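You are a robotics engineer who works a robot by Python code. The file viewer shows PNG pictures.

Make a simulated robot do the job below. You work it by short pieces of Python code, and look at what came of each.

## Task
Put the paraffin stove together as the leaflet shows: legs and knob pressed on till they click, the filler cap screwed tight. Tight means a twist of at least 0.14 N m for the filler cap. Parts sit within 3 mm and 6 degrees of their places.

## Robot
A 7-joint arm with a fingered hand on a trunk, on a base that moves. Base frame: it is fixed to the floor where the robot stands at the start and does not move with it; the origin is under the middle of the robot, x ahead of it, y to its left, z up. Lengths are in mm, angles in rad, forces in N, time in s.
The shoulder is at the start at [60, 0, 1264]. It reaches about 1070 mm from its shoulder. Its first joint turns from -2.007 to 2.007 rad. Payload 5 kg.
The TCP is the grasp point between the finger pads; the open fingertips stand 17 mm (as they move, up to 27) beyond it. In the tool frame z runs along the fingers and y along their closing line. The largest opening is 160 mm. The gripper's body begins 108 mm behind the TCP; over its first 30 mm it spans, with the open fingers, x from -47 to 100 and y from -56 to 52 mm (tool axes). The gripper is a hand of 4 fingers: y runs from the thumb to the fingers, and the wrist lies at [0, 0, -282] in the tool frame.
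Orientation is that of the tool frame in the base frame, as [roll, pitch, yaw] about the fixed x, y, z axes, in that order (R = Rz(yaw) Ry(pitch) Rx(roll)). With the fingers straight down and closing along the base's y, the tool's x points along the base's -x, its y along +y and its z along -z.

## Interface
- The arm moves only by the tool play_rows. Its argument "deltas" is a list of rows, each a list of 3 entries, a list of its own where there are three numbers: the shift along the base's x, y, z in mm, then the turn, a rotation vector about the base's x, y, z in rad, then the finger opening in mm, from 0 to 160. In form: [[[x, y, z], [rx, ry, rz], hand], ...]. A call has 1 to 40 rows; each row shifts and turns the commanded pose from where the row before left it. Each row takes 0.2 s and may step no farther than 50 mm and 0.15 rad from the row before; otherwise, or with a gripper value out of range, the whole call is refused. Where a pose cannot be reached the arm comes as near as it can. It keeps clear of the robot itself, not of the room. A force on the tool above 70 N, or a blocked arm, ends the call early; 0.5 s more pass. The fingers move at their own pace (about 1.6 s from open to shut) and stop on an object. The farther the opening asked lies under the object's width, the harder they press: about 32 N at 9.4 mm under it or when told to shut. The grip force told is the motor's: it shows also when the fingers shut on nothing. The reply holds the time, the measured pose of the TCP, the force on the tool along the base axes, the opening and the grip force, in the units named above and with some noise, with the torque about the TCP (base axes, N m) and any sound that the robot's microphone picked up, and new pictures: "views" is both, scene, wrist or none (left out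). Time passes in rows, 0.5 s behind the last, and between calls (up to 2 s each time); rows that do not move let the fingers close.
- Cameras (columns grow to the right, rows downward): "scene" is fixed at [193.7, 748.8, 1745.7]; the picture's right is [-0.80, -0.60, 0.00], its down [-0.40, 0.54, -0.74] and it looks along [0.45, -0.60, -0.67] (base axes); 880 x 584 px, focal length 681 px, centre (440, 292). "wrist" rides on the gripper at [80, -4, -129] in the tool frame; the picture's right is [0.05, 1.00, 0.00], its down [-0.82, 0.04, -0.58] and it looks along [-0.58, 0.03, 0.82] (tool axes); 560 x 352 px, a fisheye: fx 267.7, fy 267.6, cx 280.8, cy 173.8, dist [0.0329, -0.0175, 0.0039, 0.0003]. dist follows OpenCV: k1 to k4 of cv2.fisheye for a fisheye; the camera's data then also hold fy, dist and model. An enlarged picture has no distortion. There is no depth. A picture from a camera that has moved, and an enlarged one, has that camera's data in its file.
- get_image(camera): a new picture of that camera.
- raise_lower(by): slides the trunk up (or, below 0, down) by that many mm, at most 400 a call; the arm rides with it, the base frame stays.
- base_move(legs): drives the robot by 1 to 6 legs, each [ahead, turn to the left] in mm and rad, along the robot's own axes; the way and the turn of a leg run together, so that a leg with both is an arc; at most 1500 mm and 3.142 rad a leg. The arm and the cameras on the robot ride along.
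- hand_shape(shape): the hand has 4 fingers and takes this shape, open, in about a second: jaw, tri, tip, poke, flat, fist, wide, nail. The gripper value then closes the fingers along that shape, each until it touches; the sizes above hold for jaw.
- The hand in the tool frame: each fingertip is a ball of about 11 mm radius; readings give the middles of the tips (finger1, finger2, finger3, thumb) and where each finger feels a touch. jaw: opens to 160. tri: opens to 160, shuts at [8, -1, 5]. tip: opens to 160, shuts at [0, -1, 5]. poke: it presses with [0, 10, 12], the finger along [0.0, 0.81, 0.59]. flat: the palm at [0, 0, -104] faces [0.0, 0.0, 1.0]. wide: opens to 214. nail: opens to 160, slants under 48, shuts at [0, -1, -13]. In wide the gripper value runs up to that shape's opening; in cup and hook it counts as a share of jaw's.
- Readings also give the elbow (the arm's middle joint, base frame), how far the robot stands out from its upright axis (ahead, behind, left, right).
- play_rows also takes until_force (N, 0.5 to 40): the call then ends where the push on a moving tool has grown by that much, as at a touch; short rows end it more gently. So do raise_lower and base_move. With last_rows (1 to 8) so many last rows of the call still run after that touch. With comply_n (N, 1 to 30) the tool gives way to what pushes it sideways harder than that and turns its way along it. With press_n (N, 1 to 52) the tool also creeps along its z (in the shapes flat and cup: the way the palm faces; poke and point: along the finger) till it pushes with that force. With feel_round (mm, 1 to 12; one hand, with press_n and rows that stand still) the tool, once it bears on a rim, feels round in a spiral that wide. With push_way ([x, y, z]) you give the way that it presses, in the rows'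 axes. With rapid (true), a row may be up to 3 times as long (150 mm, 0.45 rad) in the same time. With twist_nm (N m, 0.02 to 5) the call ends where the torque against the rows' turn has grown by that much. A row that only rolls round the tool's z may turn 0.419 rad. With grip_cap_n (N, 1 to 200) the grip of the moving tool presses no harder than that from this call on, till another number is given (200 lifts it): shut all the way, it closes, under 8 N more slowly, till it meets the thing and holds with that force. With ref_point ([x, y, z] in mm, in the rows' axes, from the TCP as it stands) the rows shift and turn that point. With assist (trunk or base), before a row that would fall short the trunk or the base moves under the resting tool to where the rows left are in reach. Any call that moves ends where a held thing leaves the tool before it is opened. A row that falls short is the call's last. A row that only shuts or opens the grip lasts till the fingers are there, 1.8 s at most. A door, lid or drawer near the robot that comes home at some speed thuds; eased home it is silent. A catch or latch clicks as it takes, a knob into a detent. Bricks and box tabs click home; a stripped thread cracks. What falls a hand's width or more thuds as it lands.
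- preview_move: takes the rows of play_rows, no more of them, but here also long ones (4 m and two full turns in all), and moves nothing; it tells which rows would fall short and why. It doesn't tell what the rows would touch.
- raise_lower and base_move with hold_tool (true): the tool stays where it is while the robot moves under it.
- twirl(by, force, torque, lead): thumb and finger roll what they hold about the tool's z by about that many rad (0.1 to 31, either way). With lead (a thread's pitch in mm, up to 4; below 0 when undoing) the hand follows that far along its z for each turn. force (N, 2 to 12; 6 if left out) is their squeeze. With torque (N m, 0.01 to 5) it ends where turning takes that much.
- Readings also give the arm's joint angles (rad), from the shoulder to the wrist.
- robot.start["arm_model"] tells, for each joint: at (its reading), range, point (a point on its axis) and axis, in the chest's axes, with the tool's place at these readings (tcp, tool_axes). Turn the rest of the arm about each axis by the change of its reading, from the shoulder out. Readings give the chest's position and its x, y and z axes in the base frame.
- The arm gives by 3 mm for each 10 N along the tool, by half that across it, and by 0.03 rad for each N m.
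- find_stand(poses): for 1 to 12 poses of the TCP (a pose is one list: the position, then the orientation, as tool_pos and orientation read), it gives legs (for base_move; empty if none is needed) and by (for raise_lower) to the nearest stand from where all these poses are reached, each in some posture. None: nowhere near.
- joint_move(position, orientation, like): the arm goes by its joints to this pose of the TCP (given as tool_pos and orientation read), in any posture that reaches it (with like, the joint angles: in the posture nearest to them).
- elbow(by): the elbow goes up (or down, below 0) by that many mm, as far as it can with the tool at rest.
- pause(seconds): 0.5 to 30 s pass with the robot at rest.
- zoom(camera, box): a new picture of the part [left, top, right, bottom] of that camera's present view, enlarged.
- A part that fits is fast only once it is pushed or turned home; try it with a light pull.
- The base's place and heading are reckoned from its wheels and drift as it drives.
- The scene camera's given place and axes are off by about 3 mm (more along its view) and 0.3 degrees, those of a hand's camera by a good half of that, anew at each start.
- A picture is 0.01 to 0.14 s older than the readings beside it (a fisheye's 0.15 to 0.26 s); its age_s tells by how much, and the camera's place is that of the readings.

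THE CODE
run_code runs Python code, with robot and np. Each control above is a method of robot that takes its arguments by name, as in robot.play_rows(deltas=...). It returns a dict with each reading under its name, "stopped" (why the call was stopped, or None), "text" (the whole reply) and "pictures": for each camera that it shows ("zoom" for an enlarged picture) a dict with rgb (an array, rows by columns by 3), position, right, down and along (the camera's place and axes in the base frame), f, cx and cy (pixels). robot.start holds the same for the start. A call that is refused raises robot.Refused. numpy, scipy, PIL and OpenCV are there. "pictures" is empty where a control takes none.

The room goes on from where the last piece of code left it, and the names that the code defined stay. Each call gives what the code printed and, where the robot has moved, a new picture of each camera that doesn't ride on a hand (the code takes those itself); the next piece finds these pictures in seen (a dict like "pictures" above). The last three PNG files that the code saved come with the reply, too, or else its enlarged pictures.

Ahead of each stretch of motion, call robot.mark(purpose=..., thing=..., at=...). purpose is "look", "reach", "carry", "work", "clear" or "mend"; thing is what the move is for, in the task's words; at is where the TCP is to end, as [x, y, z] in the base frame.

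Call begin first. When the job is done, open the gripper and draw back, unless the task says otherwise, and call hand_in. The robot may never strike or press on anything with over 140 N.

Request:
begin()

```text
The code runs in /workdir/runs/start0.
time_s: 0.0
tool_pos: [283.3, -565.8, 1216.9]
orientation: [-3.141, -0.001, -3.141]
contact_force: [0.6, 0.2, 0.0]
moment: [-0.02, 0.0, -0.01]
grip_width: 160.0
finger_force: 0.0
shape: jaw
fingertips: [[29.7, 90.5, 7.7], [-0.2, 89.9, 7.5], [-29.0, 89.9, 7.2], [-0.2, -92.0, 4.1]]
joint angles: [0.733, 0.597, -0.707, 1.379, -0.07, 1.555, 2.8]
elbow: [223.1, -181.5, 1567.6]
trunk travel left (down, up): [-873.0, 117.0]
robot x, y, heading: [0.3, 0.3, 0.001]
stands out: [345.0, 302.0, 345.0, 674.0]
chest position: [0.5, -0.6, 1263.5]
chest axes: [[1.0, 0.0, 0.0], [0.0, 1.0, 0.0001], [0.0, -0.0001, 1.0]]
at 0 s; pictures: scene
```

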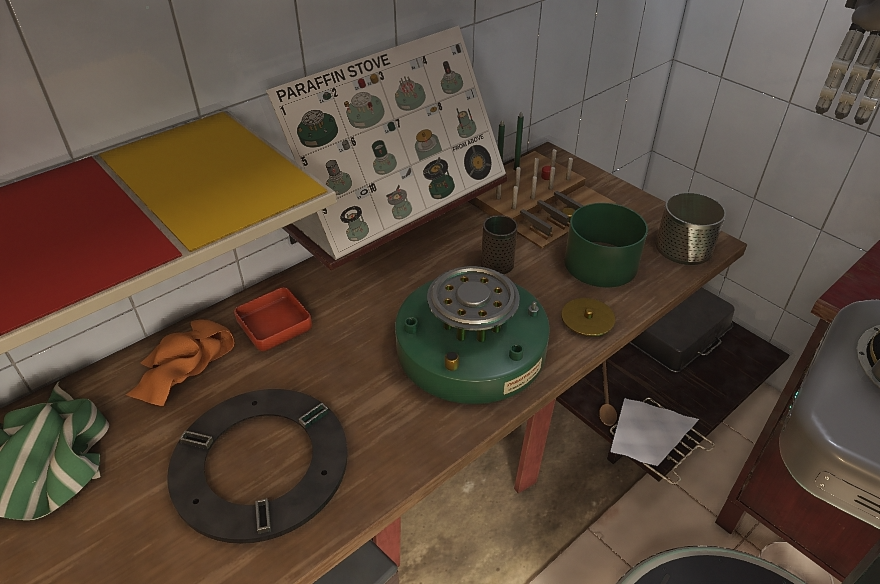

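```python
import numpy as np
from PIL import Image
print(robot.start.keys())
print(robot.start['arm_model'])
def Z(box,name,cam='scene'):
    r=robot.zoom(camera=cam,box=box)
    p=r['pictures']['zoom']
    Image.fromarray(p['rgb']).save(name+'.png')
    return p
p=Z([255,15,525,275],'leaf')
print({k:(v if k!='rgb' else v.shape) for k,v in p.items()})
p2=Z([460,100,760,300],'parts')
p3=Z([380,240,630,420],'tank')
```

```text
dict_keys(['stopped', 'text', 'time_s', 'tool_pos', 'orientation', 'contact_force', 'moment', 'grip_width', 'finger_force', 'shape', 'fingertips', 'joint angles', 'elbow', 'trunk travel left (down, up)', 'robot x, y, heading', 'stands out', 'chest position', 'chest axes', 'pictures', 'arm_model'])
{'at': [0.73321, 0.59725, -0.70686, 1.37933, -0.06999, 1.55491, 2.79968], 'range': [[-1.95477, 1.95477], [-0.31416, 2.70526], [-2.56563, 2.56563], [0.03491, 2.56563], [-2.86234, 2.86234], [-2.86234, 2.86234], [-3.00197, 3.00197]], 'point': [[60.0, 0.1, -99.9], [60.0, 0.2, 0.1], [108.5, -43.5, 96.0], [222.9, -181.1, 303.1], [252.9, -309.5, 305.4], [282.7, -565.8, 235.3], [282.7, -565.7, 165.3]], 'axis': [[0.0, -0.0001, -1.0], [0.6693, 0.743, -0.0001], [0.4178, -0.3763, 0.827], [0.9079, 0.2056, -0.3652], [0.1116, -0.9585, -0.2623], [0.8156, -0.2899, -0.5008], [-0.0007, 0.0002, -1.0]], 'slides': [False, False, False, False, False, False, False], 'tcp': [282.5, -565.7, -46.4], 'tool_axes': [[-1.0, -0.0005, 0.0007], [-0.0005, 1.0, 0.0002], [-0.0007, 0.0002, -1.0]]}
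{'position': array([ 193.7,  748.8, 1745.7]), 'right': array([-0.8008, -0.5989,  0.    ]), 'down': array([-0.4001,  0.5351, -0.744 ]), 'along': array([ 0.4456, -0.5958, -0.6681]), 'f': 1530.5, 'cx': 552.3, 'cy': 622.2, 'age_s': 0.097, 'rgb': (584, 880, 3)}
at 0 s; pictures: leaf.png, parts.png, tank.png
```

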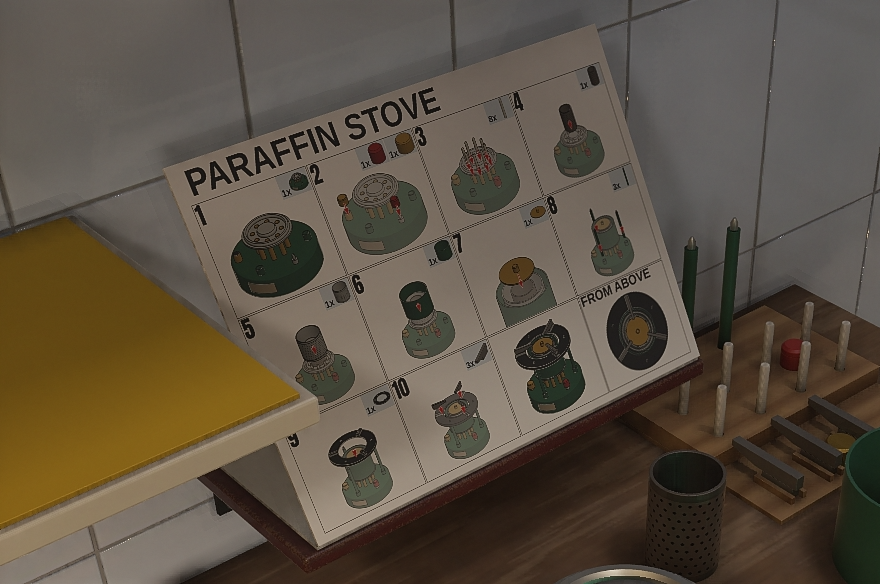

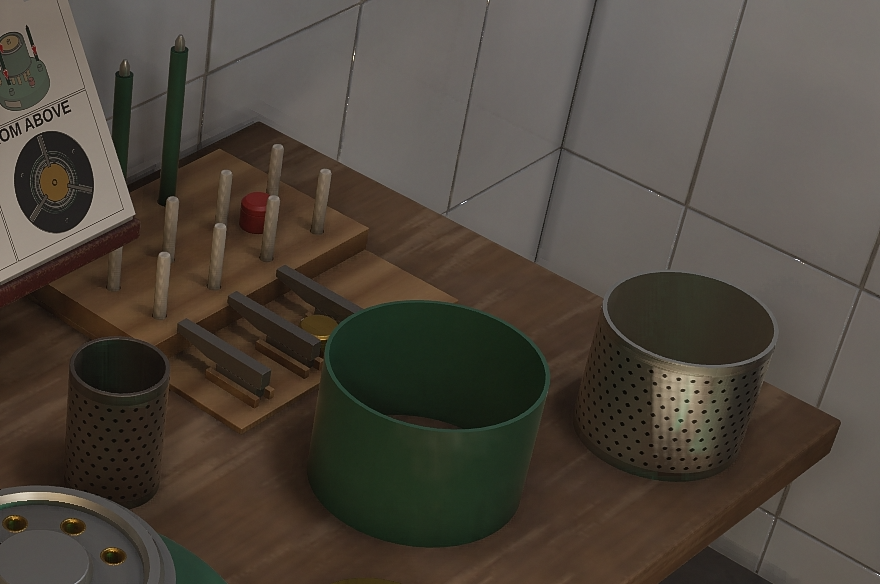

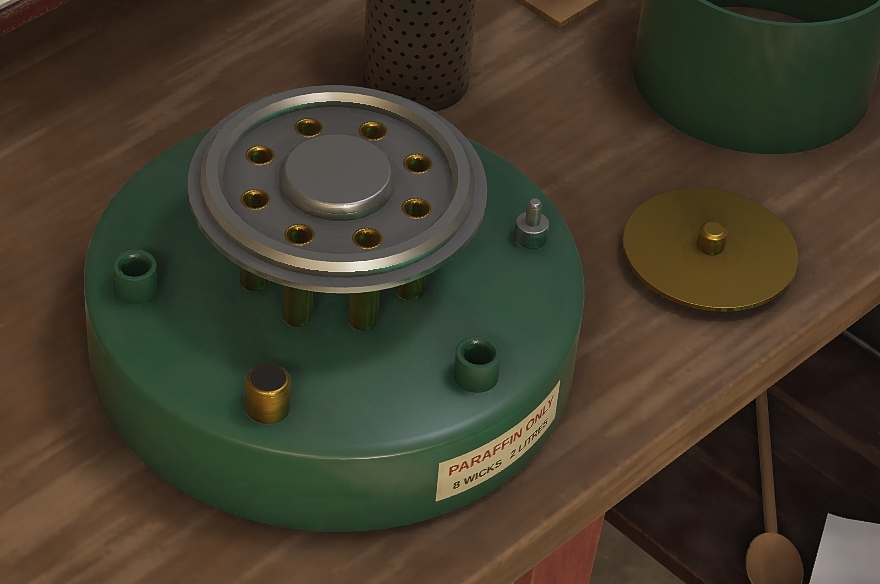

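```python
p=Z([275,70,395,150],'l1')
p=Z([375,35,495,115],'l2')
p=Z([295,130,415,210],'l3')
```

```text
at 0 s; pictures: l1.png, l2.png, l3.png
```

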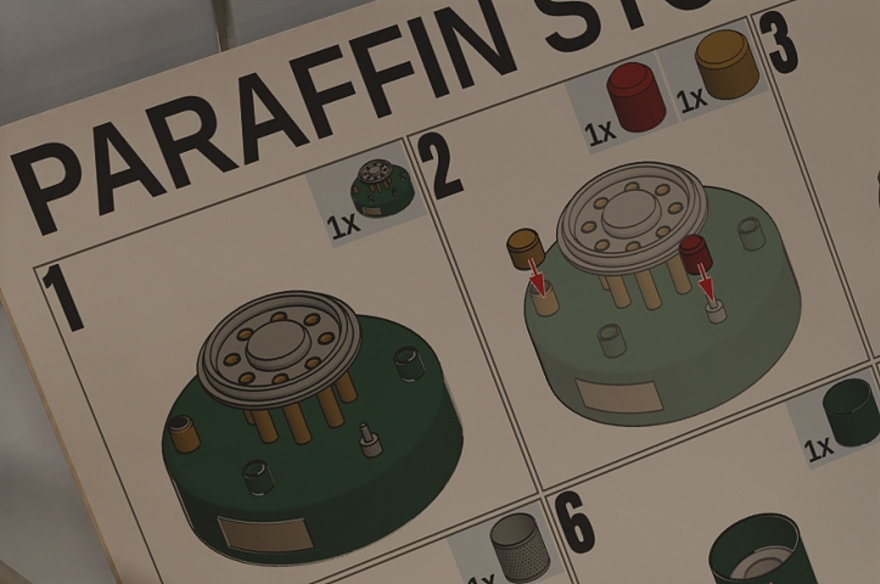

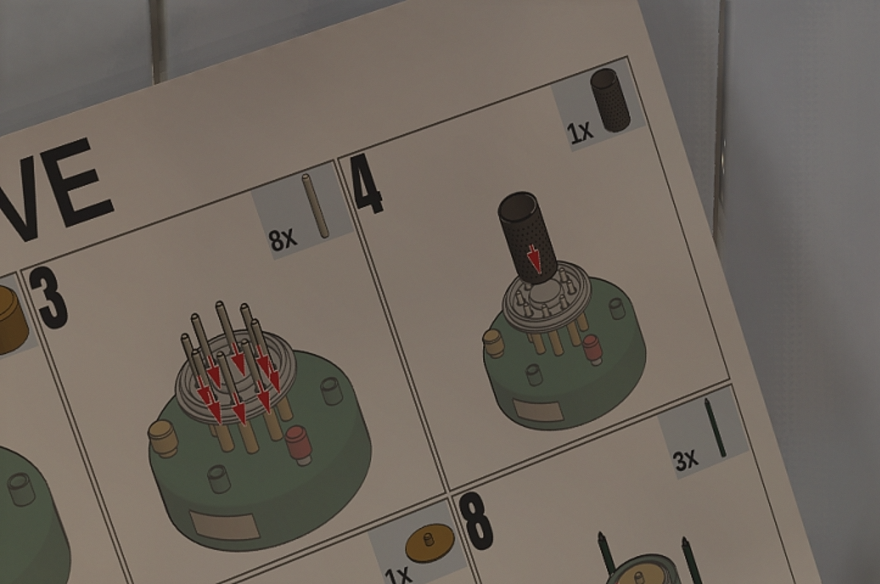

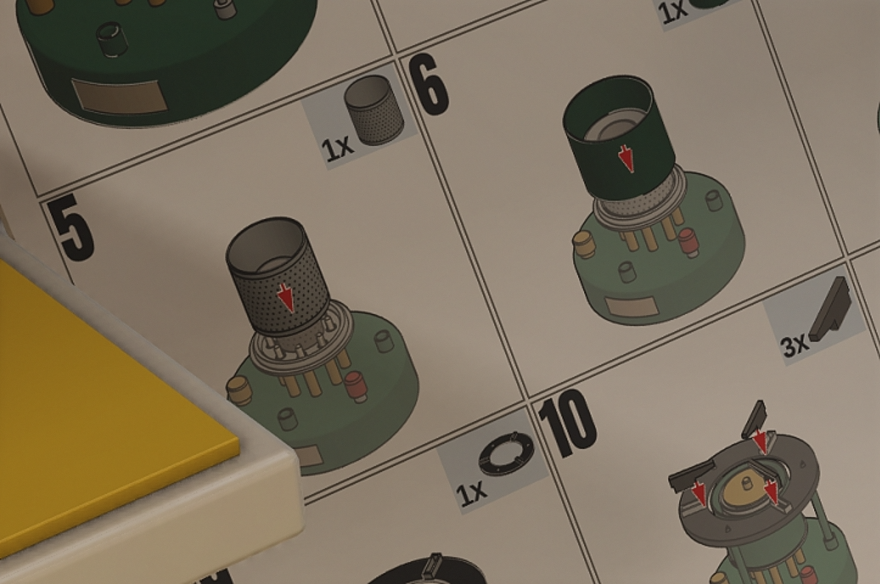

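```python
p=Z([395,85,515,165],'l4')
p=Z([315,175,435,255],'l5')
p=Z([400,130,520,210],'l6')
```

```text
at 0 s; pictures: l4.png, l5.png, l6.png
```

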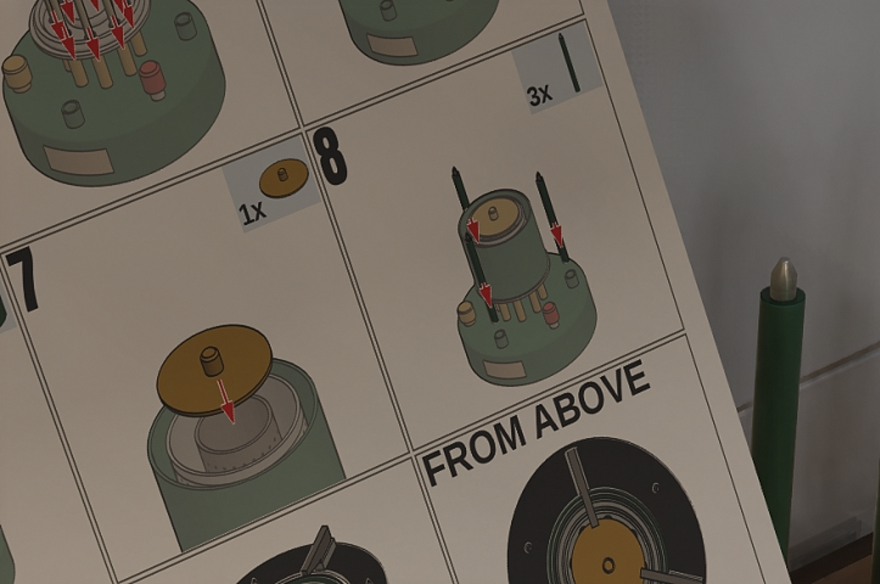

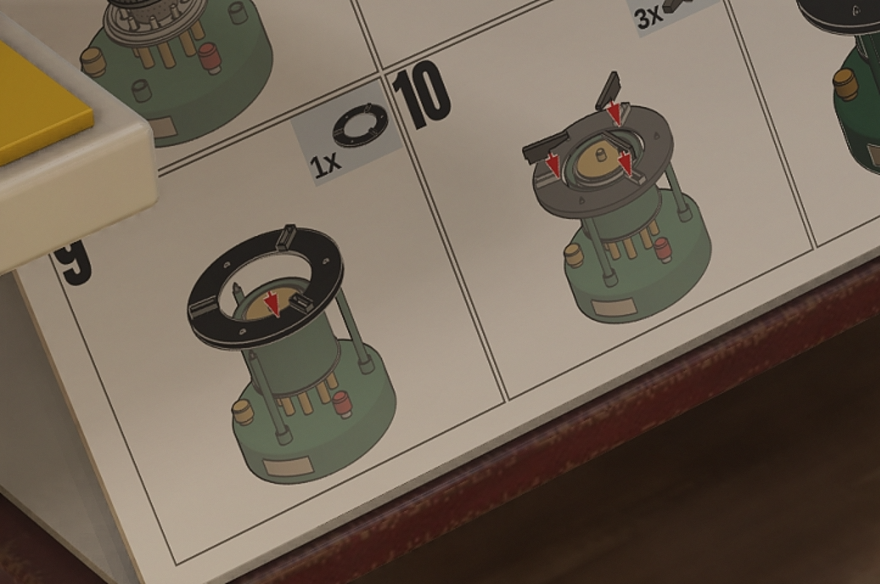

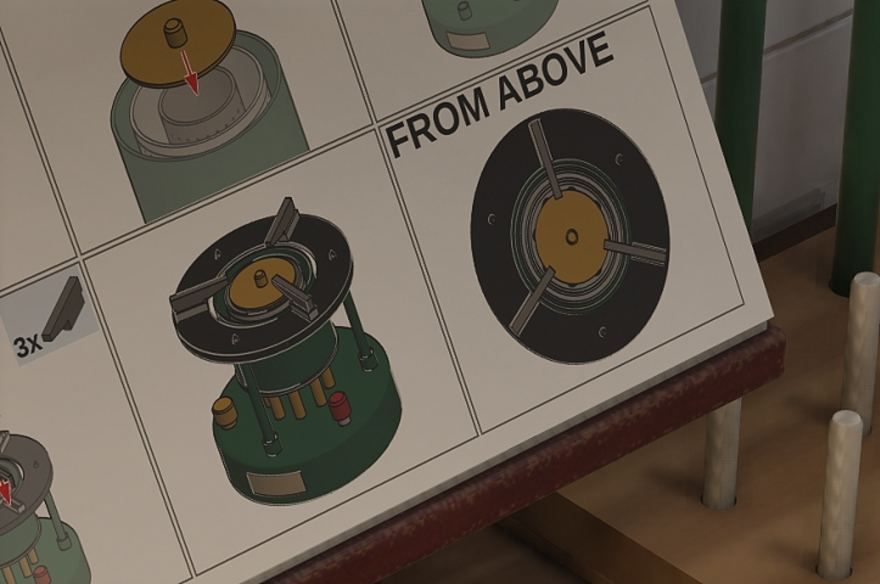

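```python
p=Z([470,105,617,203],'t1')
p=Z([480,165,627,263],'t2')
r=robot.get_image(camera='wrist')
w=r['pictures']['wrist']
print({k:(v if k!='rgb' else v.shape) for k,v in w.items()})
Image.fromarray(w['rgb']).resize((1120,704),Image.LANCZOS).save('w.png')
```

```text
{'position': array([ 202.2, -569. , 1345.6]), 'right': array([-5.300e-02,  9.986e-01,  3.000e-04]), 'down': array([0.8157, 0.0431, 0.5769]), 'along': array([ 0.5761,  0.0308, -0.8168]), 'f': 267.7, 'cx': 280.8, 'cy': 173.8, 'fy': 267.6, 'dist': array([ 0.0329, -0.0175,  0.0039,  0.0003]), 'model': 'fisheye', 'age_s': 0.19, 'rgb': (352, 560, 3)}
at 0 s; pictures: t1.png, t2.png, w.png
```

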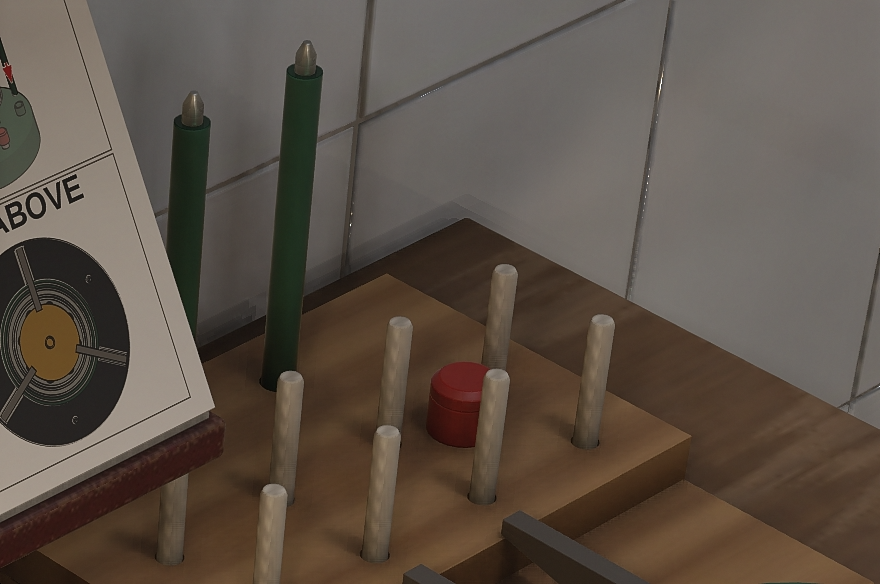

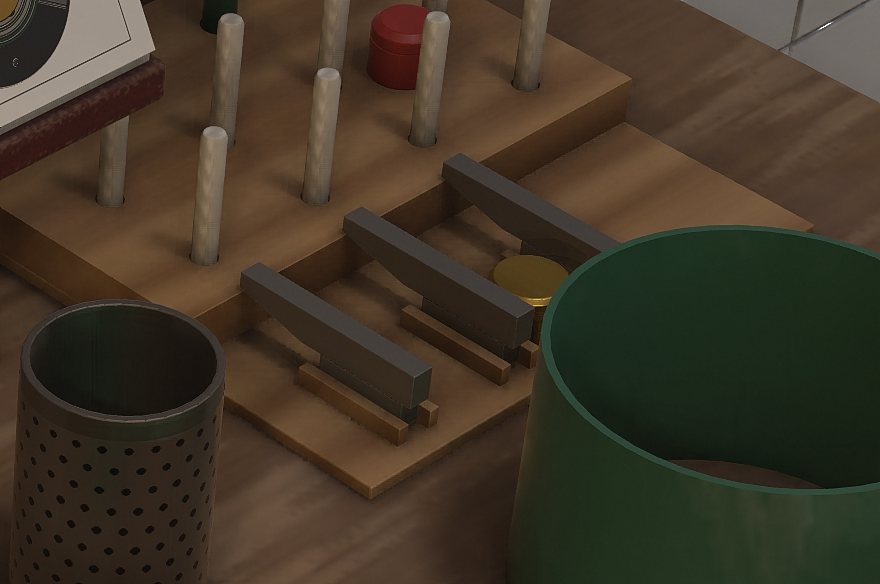

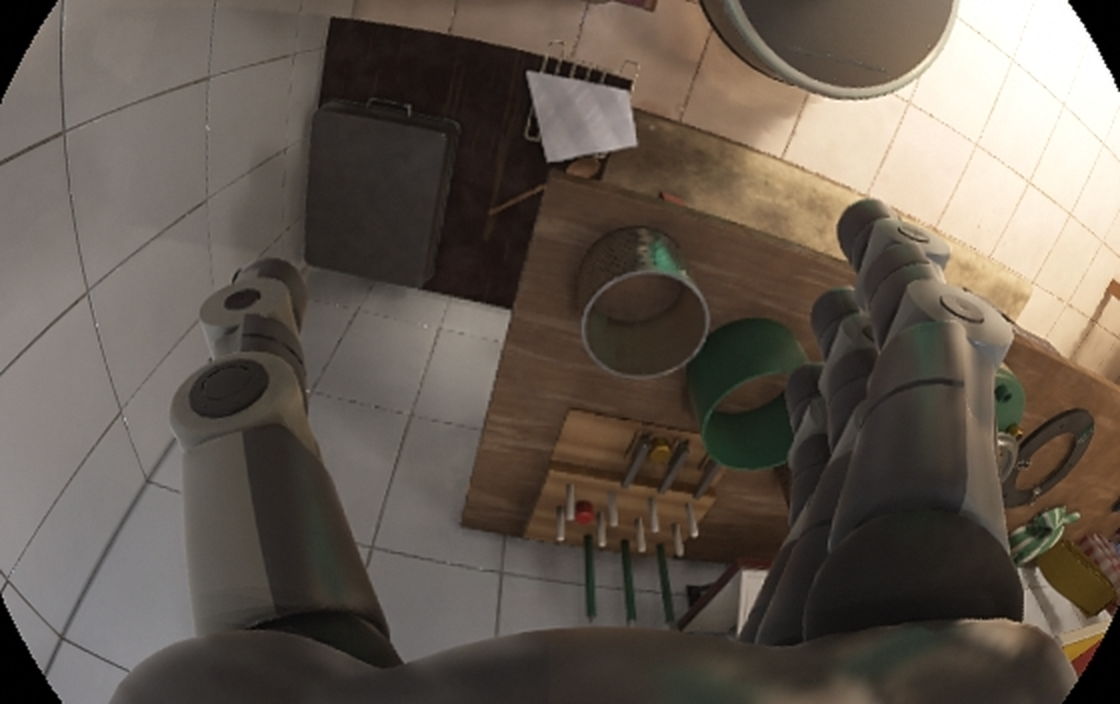

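```python
import cv2, pickle
from scipy.spatial.transform import Rotation as Rot
from scipy.optimize import least_squares
PICS={}
def Z(box,name,cam='scene'):
    r=robot.zoom(camera=cam,box=box)
    p=r['pictures']['zoom']
    PICS[name]=p
    Image.fromarray(p['rgb']).save(name+'.png')
    return p
def ray(p,u,v):
    if isinstance(p,str): p=PICS[p]
    if p.get('model')=='fisheye':
        x=(u-p['cx'])/p['f']; y=(v-p['cy'])/p['fy']
        rd=np.hypot(x,y); k=p['dist']; th=rd
        for i in range(20):
            th=rd/(1+k[0]*th**2+k[1]*th**4+k[2]*th**6+k[3]*th**8)
        s=np.tan(th)/max(rd,1e-9); x*=s;y*=s
    else:
        x=(u-p['cx'])/p['f']; y=(v-p['cy'])/p.get('fy',p['f'])
    d=p['along']+x*p['right']+y*p['down']
    return np.array(p['position'],float), d/np.linalg.norm(d)
def proj(p,X):
    if isinstance(p,str): p=PICS[p]
    X=np.atleast_2d(X)-p['position']
    M=np.array([p['right'],p['down'],p['along']]).T
    c=np.linalg.solve(M,X.T).T
    x=c[:,0]/c[:,2]; y=c[:,1]/c[:,2]
    if p.get('model')=='fisheye':
        r=np.hypot(x,y); th=np.arctan(r); k=p['dist']
        s=th*(1+k[0]*th**2+k[1]*th**4+k[2]*th**6+k[3]*th**8)/np.maximum(r,1e-9)
        x=x*s;y=y*s
    return np.stack([p['cx']+p['f']*x,p['cy']+p.get('fy',p['f'])*y],1)
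def onz(p,u,v,z):
    o,d=ray(p,u,v); return o+d*(z-o[2])/d[2]
def tri(*obs):
    A=np.zeros((3,3));b=np.zeros(3);rs=[]
    for p,u,v in obs:
        o,d=ray(p,u,v); M=np.eye(3)-np.outer(d,d); A+=M;b+=M@o; rs.append((o,M))
    X=np.linalg.solve(A,b)
    return X,[round(float(np.linalg.norm(M@(X-o))),2) for o,M in rs]
np.set_printoptions(precision=2,suppress=True,linewidth=150)
Z([470,105,617,203],'t1');Z([480,165,627,263],'t2')
a=Z([245,195,385,320],'w0a','wrist')
b=Z([260,90,420,245],'w0b','wrist')
for q in (a,b): print({k:(v if k!='rgb' else v.shape) for k,v in q.items()})
```

```text
{'position': array([ 202.2, -569. , 1345.6]), 'right': array([-0.05,  1.  ,  0.  ]), 'down': array([0.82, 0.04, 0.58]), 'along': array([ 0.58,  0.03, -0.82]), 'f': 930.1, 'cx': 138.0, 'cy': -53.2, 'age_s': 0.19, 'rgb': (560, 560, 3)}
{'position': array([ 202.2, -569. , 1345.6]), 'right': array([-0.05,  1.  ,  0.  ]), 'down': array([0.82, 0.04, 0.58]), 'along': array([ 0.58,  0.03, -0.82]), 'f': 838.9, 'cx': 67.1, 'cy': 303.5, 'age_s': 0.19, 'rgb': (560, 560, 3)}
at 0 s; pictures: t2.png, w0a.png, w0b.png
```

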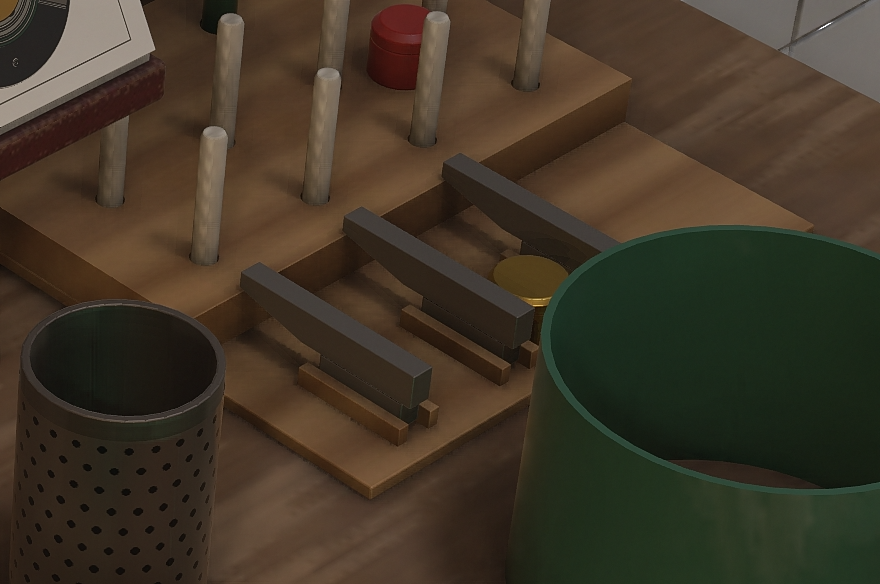

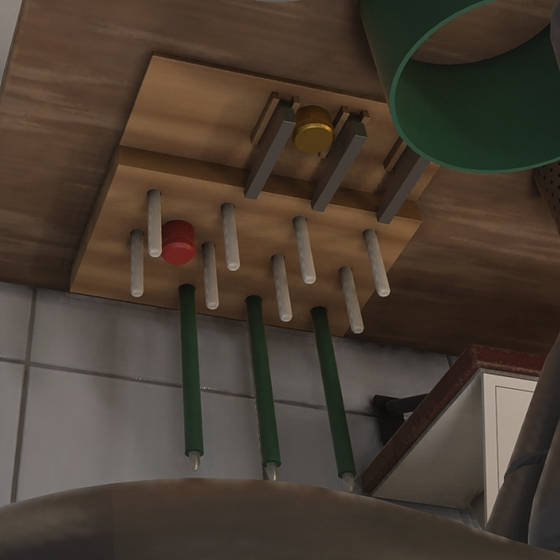

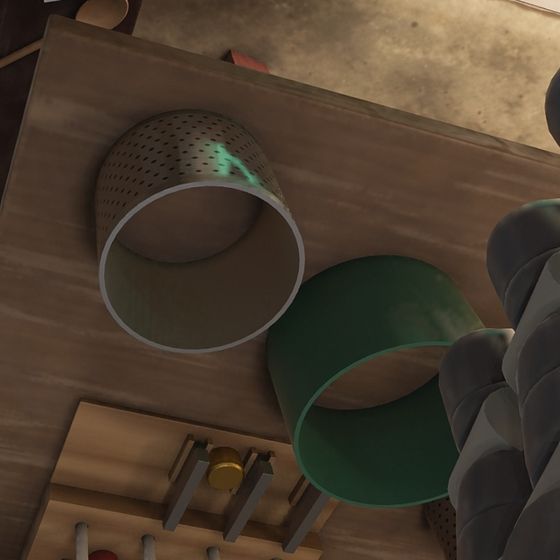

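```python
prs={'wf0':((602,320),(155,251)),'wf1':((496,374),(233,265)),'wf2':((387,430),(309,278)),'wf3':((273,489),(383,291)),
'wb0':((505,269),(137,291)),'wb1':((400,322),(212,304)),'wb2':((290,376),(286,316)),
'leg0':((306,42),(196,470)),'leg0b':((279,382),(187,289)),'knob':((465,378),(178,250)),
'trayc':((691,437),(118,164)),'trayc2':((387,274),(71,291))}
for k,(a,b) in prs.items():
    print(k,tri(('t1',*a),('w0a',*b)))
print('cap',tri(('t2',531,275),('w0a',313,137)))
print('lowtray',tri(('t2',812,225),('w0a',153,55)))
Z([640,170,787,268],'os'); Z([545,190,692,288],'cs'); Z([450,200,560,273],'is')
```

```text
wf0 (array([ 771.55, -527.19,  924.88]), [3.33, 3.33])
wf1 (array([ 784.93, -468.88,  924.73]), [3.23, 3.23])
wf2 (array([ 797.81, -410.57,  924.61]), [3.31, 3.31])
wf3 (array([ 810.99, -352.12,  924.33]), [3.18, 3.18])
wb0 (array([ 820.38, -537.76,  924.98]), [3.51, 3.51])
wb1 (array([ 833.5 , -479.55,  924.78]), [3.16, 3.16])
wb2 (array([ 846.54, -420.74,  924.69]), [3.36, 3.36])
leg0 (array([ 892.54, -491.37, 1019.25]), [2.86, 2.86])
leg0b (array([ 891.27, -491.42,  871.57]), [2.46, 2.46])
knob (array([ 815.53, -506.16,  891.88]), [4.51, 4.51])
trayc (array([ 739.97, -555.94,  870.78]), [2.27, 2.27])
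trayc2 (array([ 899.6 , -589.54,  871.72]), [2.8, 2.8])
cap (array([ 705.98, -414.07,  869.99]), [3.46, 3.46])
lowtray (array([ 647.75, -535.09,  850.82]), [2.49, 2.49])
at 0 s; pictures: os.png, cs.png, is.png
```

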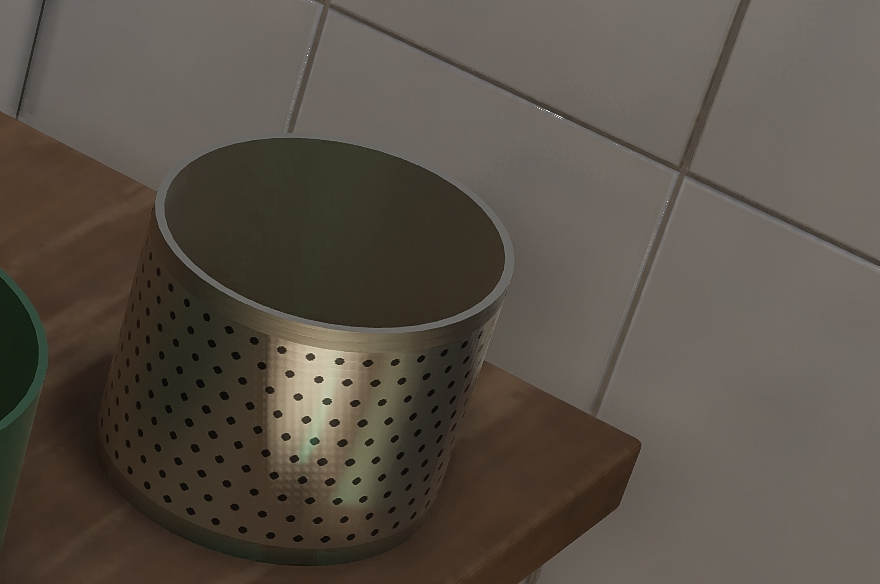

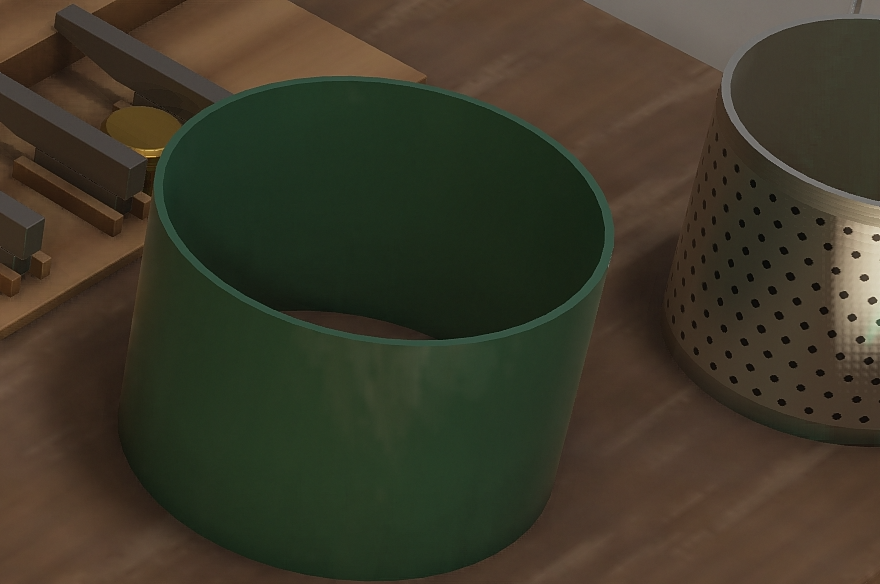

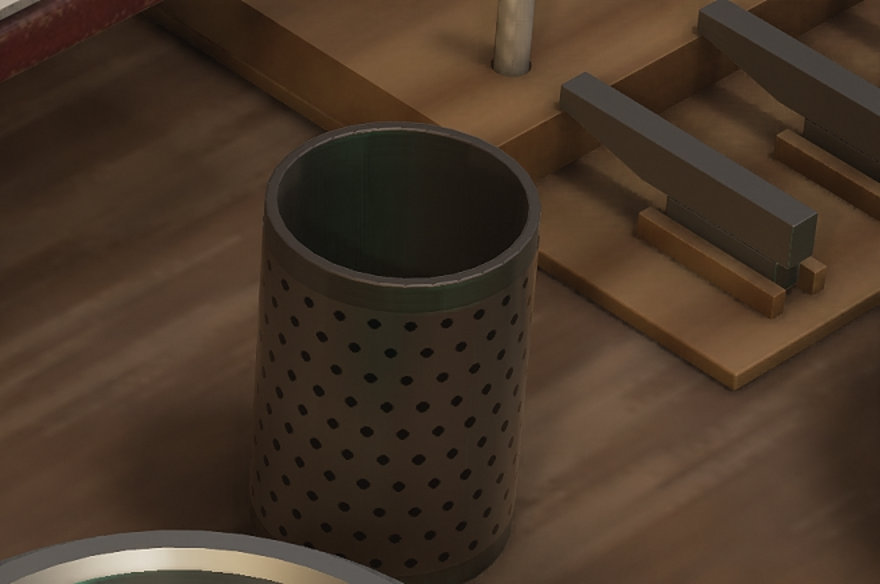

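```python
S=robot.get_image(camera='scene')['pictures']['scene']; PICS['S0']=S
for n,(u,v) in {'tabcornerFR':(746,245),'tabcornerBR':(548,142),'tabfront':(330,568),'tabfront2':(560,383),'ring':(258,465),'spreader':(588,318),'tankfoot':(470,405),'tray':(273,330),'leg':(525,490)}.items():
    print(n,onz(S,u,v,845))
Z([400,250,547,348],'tk1'); Z([385,300,565,420],'tk2'); Z([130,380,380,546],'ring')
```

```text
tabcornerFR [ 359.56 -567.91  845.  ]
tabcornerBR [ 920.15 -695.19  845.  ]
tabfront [577.24 486.45 845.  ]
tabfront2 [488.44   9.65 845.  ]
ring [780.06 433.52 845.  ]
spreader [ 525.28 -163.51  845.  ]
tankfoot [585.16 141.76 845.  ]
tray [980.11 216.73 845.  ]
leg [427.4  224.22 845.  ]
at 0 s; pictures: tk1.png, tk2.png, ring.png
```

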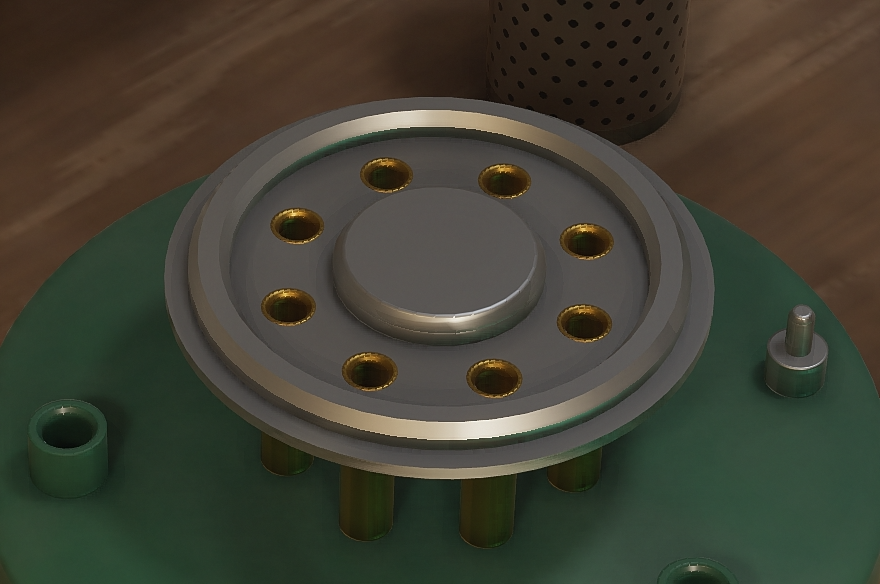

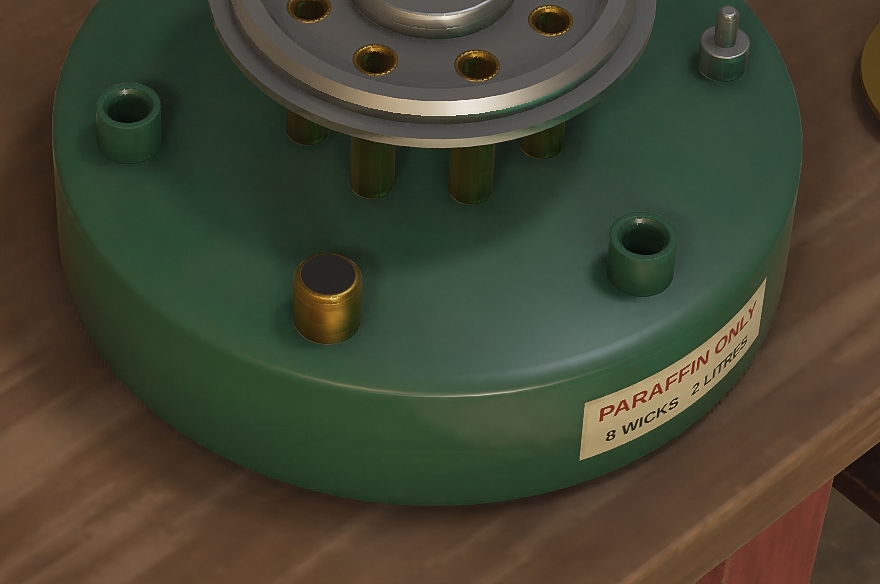

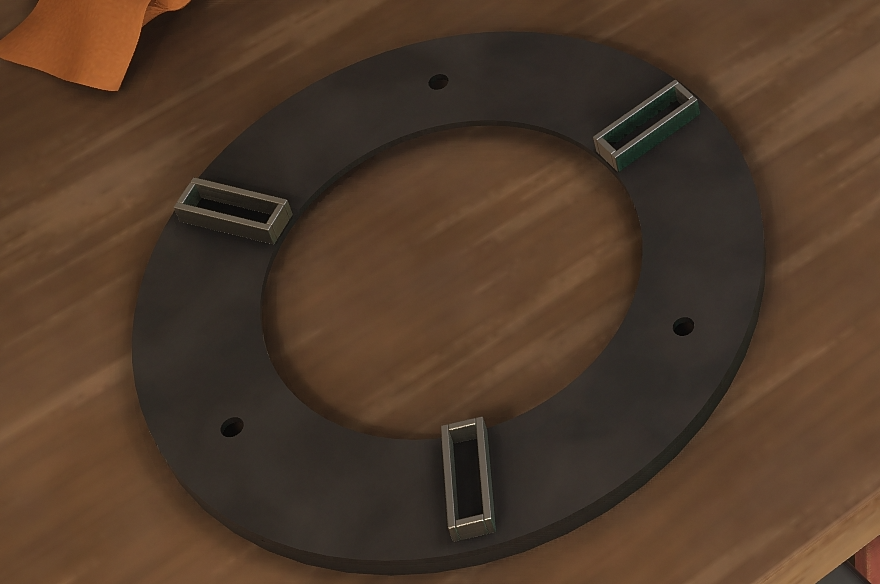

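```python
def fitc(p,pts,z):
    P=np.array([onz(p,u,v,z) for u,v in pts])[:,:2]
    A=np.c_[2*P,np.ones(len(P))]; s=np.linalg.lstsq(A,(P**2).sum(1),rcond=None)[0]
    c=s[:2]; r=np.sqrt(s[2]+c@c)
    return c,round(r,2),np.round(np.linalg.norm(P-c,axis=1)-r,1)
def zfor(p,u,v,xy):
    o,d=ray(p,u,v); t=((np.array(xy)-o[:2])@d[:2])/(d[:2]@d[:2]); X=o+t*d; return X
print('tank foot',fitc('tk2',[(100,356),(200,445),(300,488),(440,505),(560,487),(660,445),(740,380)],845))
holes=[(386,174),(505,180),(587,241),(584,322),(494,377),(369,370),(288,306),(297,225)]
for z in (940,960,980): print(z,fitc('tk1',holes,z))
print('ring out',fitc('ring',[(500,31),(300,100),(133,330),(200,495),(390,560),(600,490),(765,240),(720,125)],853))
print('ring in',fitc('ring',[(490,121),(350,165),(262,300),(300,395),(400,437),(560,390),(642,250)],853))
print('ring holes',fitc('ring',[(438,81),(683,326),(232,427)],853))
print('os top',fitc('os',[(155,205),(290,133),(440,172),(514,258),(480,308),(380,333),(230,295)],935),fitc('os',[(100,455),(160,523),(250,560),(310,566),(400,545)],845))
print('cs top',fitc('cs',[(154,190),(330,76),(520,117),(614,235),(560,312),(420,346),(240,298)],935),fitc('cs',[(120,440),(170,515),(280,568),(390,580),(500,555)],845))
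print('is top',fitc('is',[(265,200),(390,122),(490,147),(541,205),(500,265),(410,287),(310,265)],935),fitc('tk1',[(630,142),(660,127),(680,104)],845))
```

```text
tank foot (array([663.32,  26.52]), np.float64(136.41), array([-0.3,  0.1,  0.6,  0.1, -0.6, -0.5,  0.5]))
940 (array([678.3 ,   3.14]), np.float64(46.82), array([-0.1,  0.2, -0. , -0.1, -0. ,  0.1,  0.1, -0.1]))
960 (array([666.27,  21.65]), np.float64(45.66), array([-0.1,  0.2, -0. , -0.1, -0. ,  0.1,  0.1, -0.1]))
980 (array([654.24,  40.15]), np.float64(44.5), array([-0.1,  0.2, -0. , -0.1, -0. ,  0.1,  0.1, -0.1]))
ring out (array([784.32, 425.55]), np.float64(134.31), array([ 2. , -3.2,  1.2,  0.6,  0.9, -2.5,  1.4, -0.5]))
ring in (array([784.74, 425.17]), np.float64(81.66), array([-0. , -0. ,  0.3, -0.4,  0.1,  0.2, -0.1]))
ring holes (array([785.47, 425.44]), np.float64(108.56), array([ 0., -0., -0.]))
os top (array([ 466.92, -495.9 ]), np.float64(59.61), array([-0.1,  0.2, -0.3,  0.4, -0.6,  0.4, -0.1])) (array([ 462.24, -480.21]), np.float64(58.28), array([ 0.2, -0.4,  0.3,  0. , -0.1]))
cs top (array([ 585.23, -338.96]), np.float64(75.99), array([-0.1, -0.2,  0.4, -0. , -0.7,  0.7, -0.1])) (array([ 579.97, -326.52]), np.float64(76.26), array([-0.3,  0.6, -0. , -0.6,  0.4]))
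is top (array([ 757.4 , -205.54]), np.float64(34.46), array([-0.5,  0.4, -0.4,  0.4, -0.4, -0.1,  0.6])) (array([ 754.71, -196.09]), np.float64(38.03), array([-0., -0., -0.]))
at 0 s; pictures: none, as the robot has not moved
```

```python
print(proj(S,[[0,0,1264],[0,0,0],[345,0,0],[0,345,0],[60,0,1164],[283,-566,1217],[300,0,300]]))
for n,(u,v) in {'leg1':(525,490),'leg2':(728,528),'matc':(660,480),'matc2':(790,355),'bucket':(700,548)}.items():
    print(n,onz(S,u,v,0))
print('shelf corner',tri(('t1',222,420),('w0a',475,347)))
Z([480,290,880,584],'floor')
Z([200,0,560,226],'w0c','wrist')
Z([700,0,880,160],'hand0')
```

```text
[[1043.32  327.25]
 [ 709.5   727.61]
 [ 572.78  631.75]
 [ 644.85  890.65]
 [ 928.28  367.29]
 [ 854.66   91.69]
 [ 609.66  587.28]]
leg1 [ 646.65 -267.91    0.  ]
leg2 [ 134.42 -502.52    0.  ]
matc [ 346.93 -533.49    0.  ]
matc2 [  187.25 -1274.22     0.  ]
bucket [ 174.77 -399.41    0.  ]
shelf corner (array([ 802.68, -300.64,  978.05]), [7.36, 7.36])
at 0 s; pictures: floor.png, w0c.png, hand0.png
```

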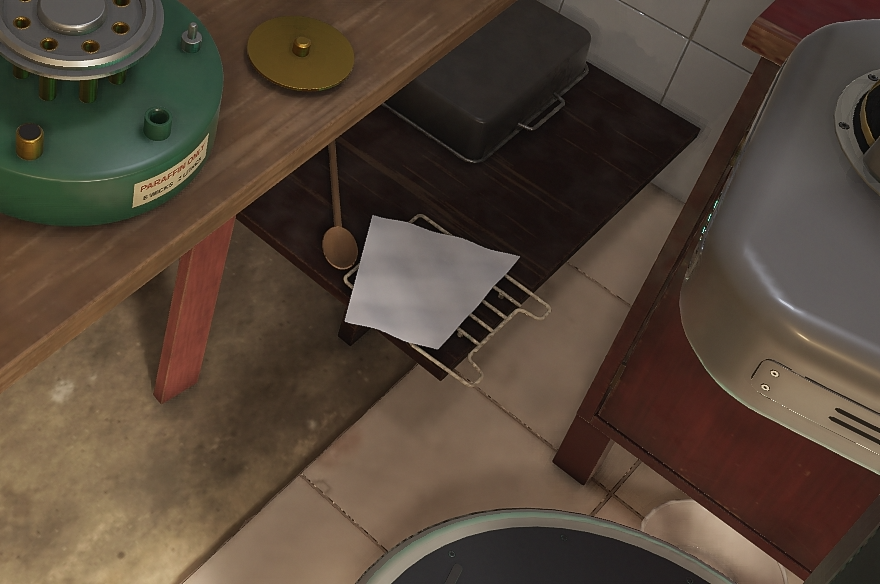

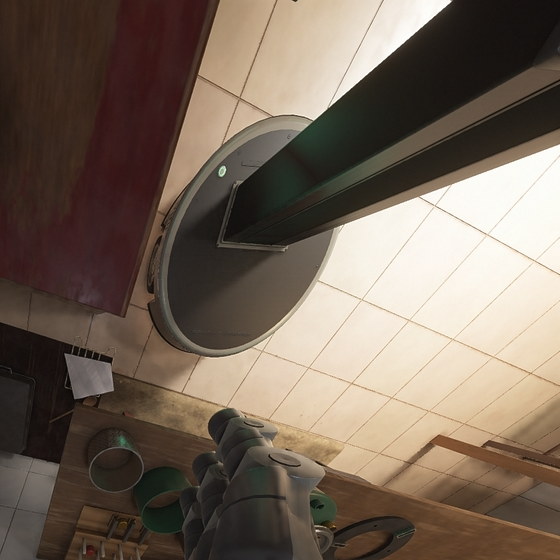

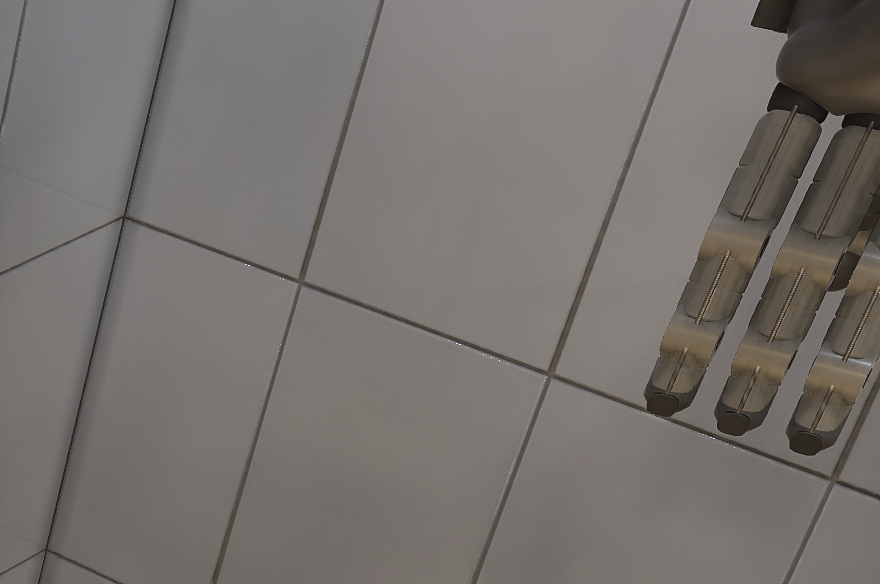

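```python
Nv=np.array([0.9757,-0.219,0]);Tv=np.array([0.219,0.9757,0])
def nt(X): X=np.array(X,float); return np.array([X[0]*Nv[0]+X[1]*Nv[1],X[0]*Tv[0]+X[1]*Tv[1]]+list(X[2:]))
for a in [(163,402),(200,388),(154,392)]:
  for b in [(231,50),(266,63)]:
    X,e=tri(('floor',*a),('w0b',*b)); print(a,b,X,nt(X),e)
Z([280,0,480,140],'w0d','wrist')
Z([250,440,560,584],'under')
X,e=tri(('floor',441,379),('w0c',113,372));print('bench',X,nt(X),e)
X,e=tri(('floor',743,43),('w0c',125,316));print('redtable',X,nt(X),e)
for z in (150,200,250,300):
    print(z,fitc('floor',[(360,582),(430,530),(530,508),(640,530),(760,575)],z), fitc('w0c',[(285,115),(200,170),(158,270),(175,345),(230,353),(310,290),(338,235)],z))
```

```text
(163, 402) (231, 50) [ 657.71 -271.53  -39.55] [ 701.19 -120.89  -39.55] [8.88, 8.88]
(163, 402) (266, 63) [ 643.98 -229.03   37.25] [678.49 -82.43  37.25] [2.46, 2.46]
(200, 388) (231, 50) [ 621.88 -286.28   29.85] [ 669.47 -143.13   29.85] [3.98, 3.98]
(200, 388) (266, 63) [ 610.12 -245.26  100.54] [ 649.01 -105.69  100.54] [9.56, 9.56]
(154, 392) (231, 50) [ 665.94 -272.54  -33.92] [ 709.44 -120.08  -33.92] [18.45, 18.45]
(154, 392) (266, 63) [ 652.04 -230.13   42.02] [686.59 -81.75  42.02] [11.63, 11.63]
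bench [ 361.05 -401.14  182.52] [ 440.13 -312.32  182.52] [29.03, 29.03]
redtable [ 190.06 -482.75  808.93] [ 291.16 -429.39  808.93] [0.96, 0.96]
150 (array([-64.66, -16.75]), np.float64(374.92), array([-1.6,  2.4,  3. , -7.3,  3.4])) (array([-17.69,  49.39]), np.float64(325.65), array([ 0.8, -3.8, -2.4, 11. , -9.7, -2.7,  6.3]))
200 (array([-56.56,   7.24]), np.float64(363.18), array([-1.6,  2.3,  2.9, -7. ,  3.3])) (array([-8.49, 23.53]), np.float64(312.04), array([ 0.7, -3.6, -2.3, 10.6, -9.3, -2.6,  6. ]))
250 (array([-48.47,  31.23]), np.float64(351.43), array([-1.5,  2.3,  2.8, -6.8,  3.2])) (array([ 0.7 , -2.34]), np.float64(298.42), array([ 0.7, -3.5, -2.2, 10.1, -8.9, -2.5,  5.8]))
300 (array([-40.37,  55.22]), np.float64(339.68), array([-1.5,  2.2,  2.7, -6.6,  3.1])) (array([  9.9, -28.2]), np.float64(284.8), array([ 0.7, -3.3, -2.1,  9.6, -8.5, -2.4,  5.5]))
at 0 s; pictures: w0d.png, under.png
```

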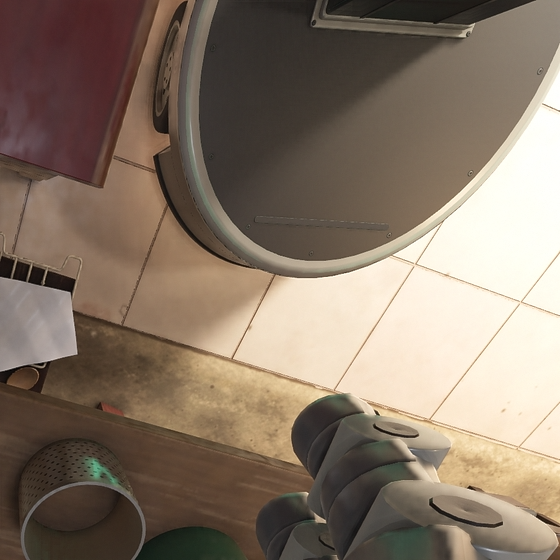

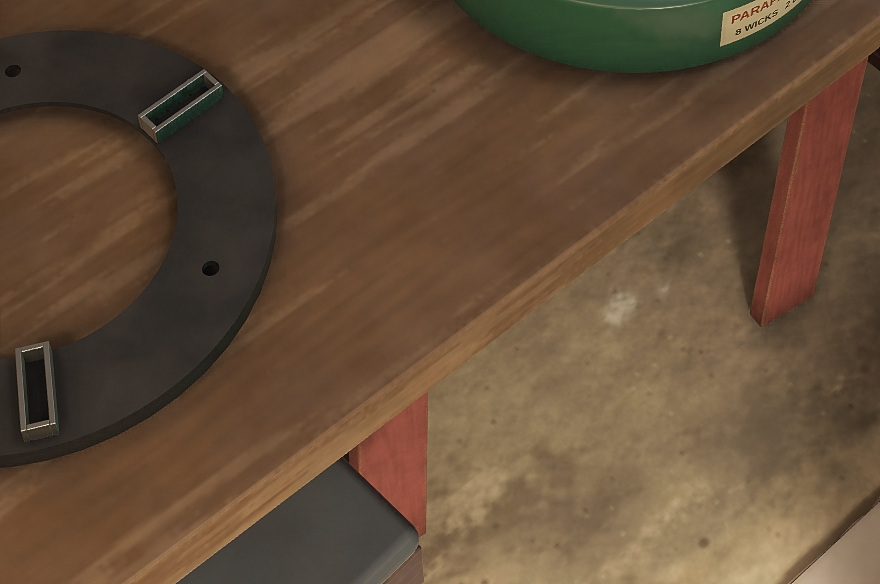

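```python
for z in (0,30):
    print(z,[nt(onz('floor',u,v,z)) for u,v in [(182,582),(300,474),(412,367)]],[nt(onz('w0d',u,v,z)) for u,v in [(126,326),(233,358),(335,389)]])
for a,b in [((519,256),(72,292)),((438,348),(77,355)),((478,385),(80,259)),((340,245),(22,378))]:
    X,e=tri(('floor',*a),('w0d',*b)); print(X,nt(X),e)
print('stool',[nt(onz('under',420,540,z)) for z in (0,300,450,600)], nt(onz('under',425,535,0)))
def Rtool(yaw,tilt=0.0,tiltaxis=None):
    # yaw: turn about base z from the start orientation
    R0=np.diag([-1.,1,-1])
    R=Rot.from_rotvec([0,0,yaw]).as_matrix()@R0
    if tilt: R=Rot.from_rotvec(np.array(tiltaxis)/np.linalg.norm(tiltaxis)*tilt).as_matrix()@R
    return R
def rpy(R): return list(Rot.from_matrix(R).as_euler('xyz'))
Y0=-0.2208
poses=[[815,-506,882]+rpy(Rtool(Y0+np.pi/2)),[706,-414,865]+rpy(Rtool(Y0+np.pi/2)),[820,-538,915]+rpy(Rtool(Y0)),[892,-491,1000]+rpy(Rtool(Y0)),[892,-491,1050]+rpy(Rtool(Y0)),[663,26,1150]+rpy(Rtool(Y0)),[785,425,860]+rpy(Rtool(Y0)),[462,-482,930]+rpy(Rtool(Y0))]
r=robot.find_stand(poses=poses);print(r['text'])
r=robot.find_stand(poses=poses[:6]);print(r['text'])
```

```text
0 [array([492.42,  70.04,   0.  ]), array([ 491.88, -165.14,    0.  ]), array([ 496.01, -424.33,    0.  ])] [array([ 488.93, -145.97,    0.  ]), array([485.19, 146.56,   0.  ]), array([482.48, 445.93,   0.  ])]
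30 [array([484.39,  82.12,  30.  ]), array([ 483.86, -149.02,   30.  ]), array([ 487.92, -403.75,   30.  ])] [array([ 485.21, -154.11,   30.  ]), array([481.55, 131.91,  30.  ]), array([478.9, 424.6,  30. ])]
[ 314.44 -446.18  414.41] [ 404.51 -366.47  414.41] [9.17, 9.17]
[ 401.39 -394.81  261.42] [ 478.1  -297.31  261.42] [55.33, 55.33]
[ 291.39 -409.19  192.25] [ 373.93 -335.43  192.25] [2.6, 2.6]
[ 532.28 -505.95  194.94] [ 630.14 -377.09  194.94] [3.72, 3.72]
stool [array([743.85, 304.14,   0.  ]), array([620.32, 384.71, 300.  ]), array([558.55, 425.  , 450.  ]), array([496.78, 465.29, 600.  ])] [744.61 297.64   0.  ]
legs: None
by: None
legs: None
by: None
at 0 s; pictures: scene
```

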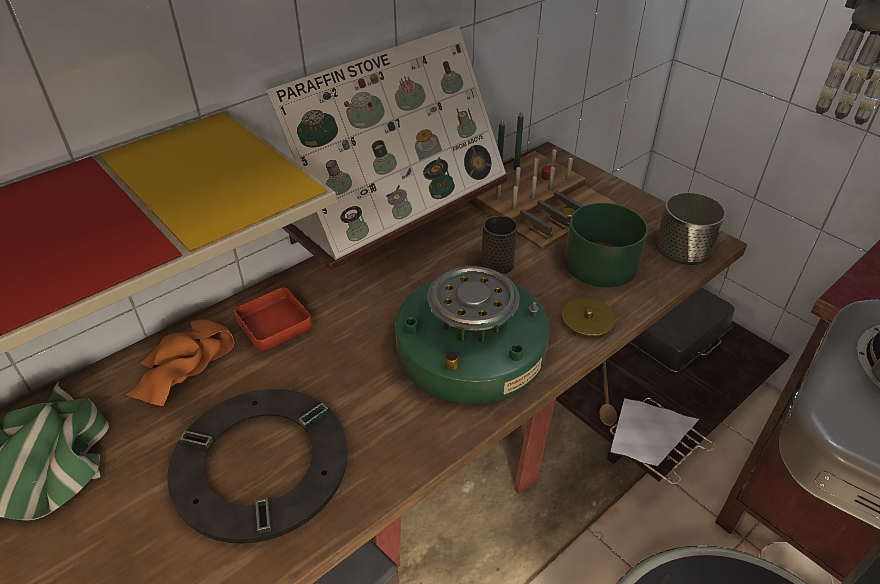

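```python
for q in poses:
    r=robot.find_stand(poses=[q]);print(np.round(q,2),r['legs'],r['by'])
Z([560,470,707,568],'edge')
Z([590,380,737,478],'rack')
```

```text
[ 815.   -506.    882.     -3.14    0.     -1.79] None None
[ 706.   -414.    865.     -3.14    0.     -1.79] [[150.0, 0.0]] -100.0
[ 820.   -538.    915.      3.14    0.      2.92] None None
[ 892.   -491.   1000.      3.14    0.      2.92] None None
[ 892.   -491.   1050.      3.14    0.      2.92] None None
[ 663.     26.   1150.      3.14    0.      2.92] [] 0.0
[785.   425.   860.     3.14   0.     2.92] [[0.0, 0.321], [237.2, 0.0], [0.0, -0.321]] 0.0
[ 462.   -482.    930.      3.14    0.      2.92] [] 0.0
at 0 s; pictures: scene, edge.png, rack.png
```

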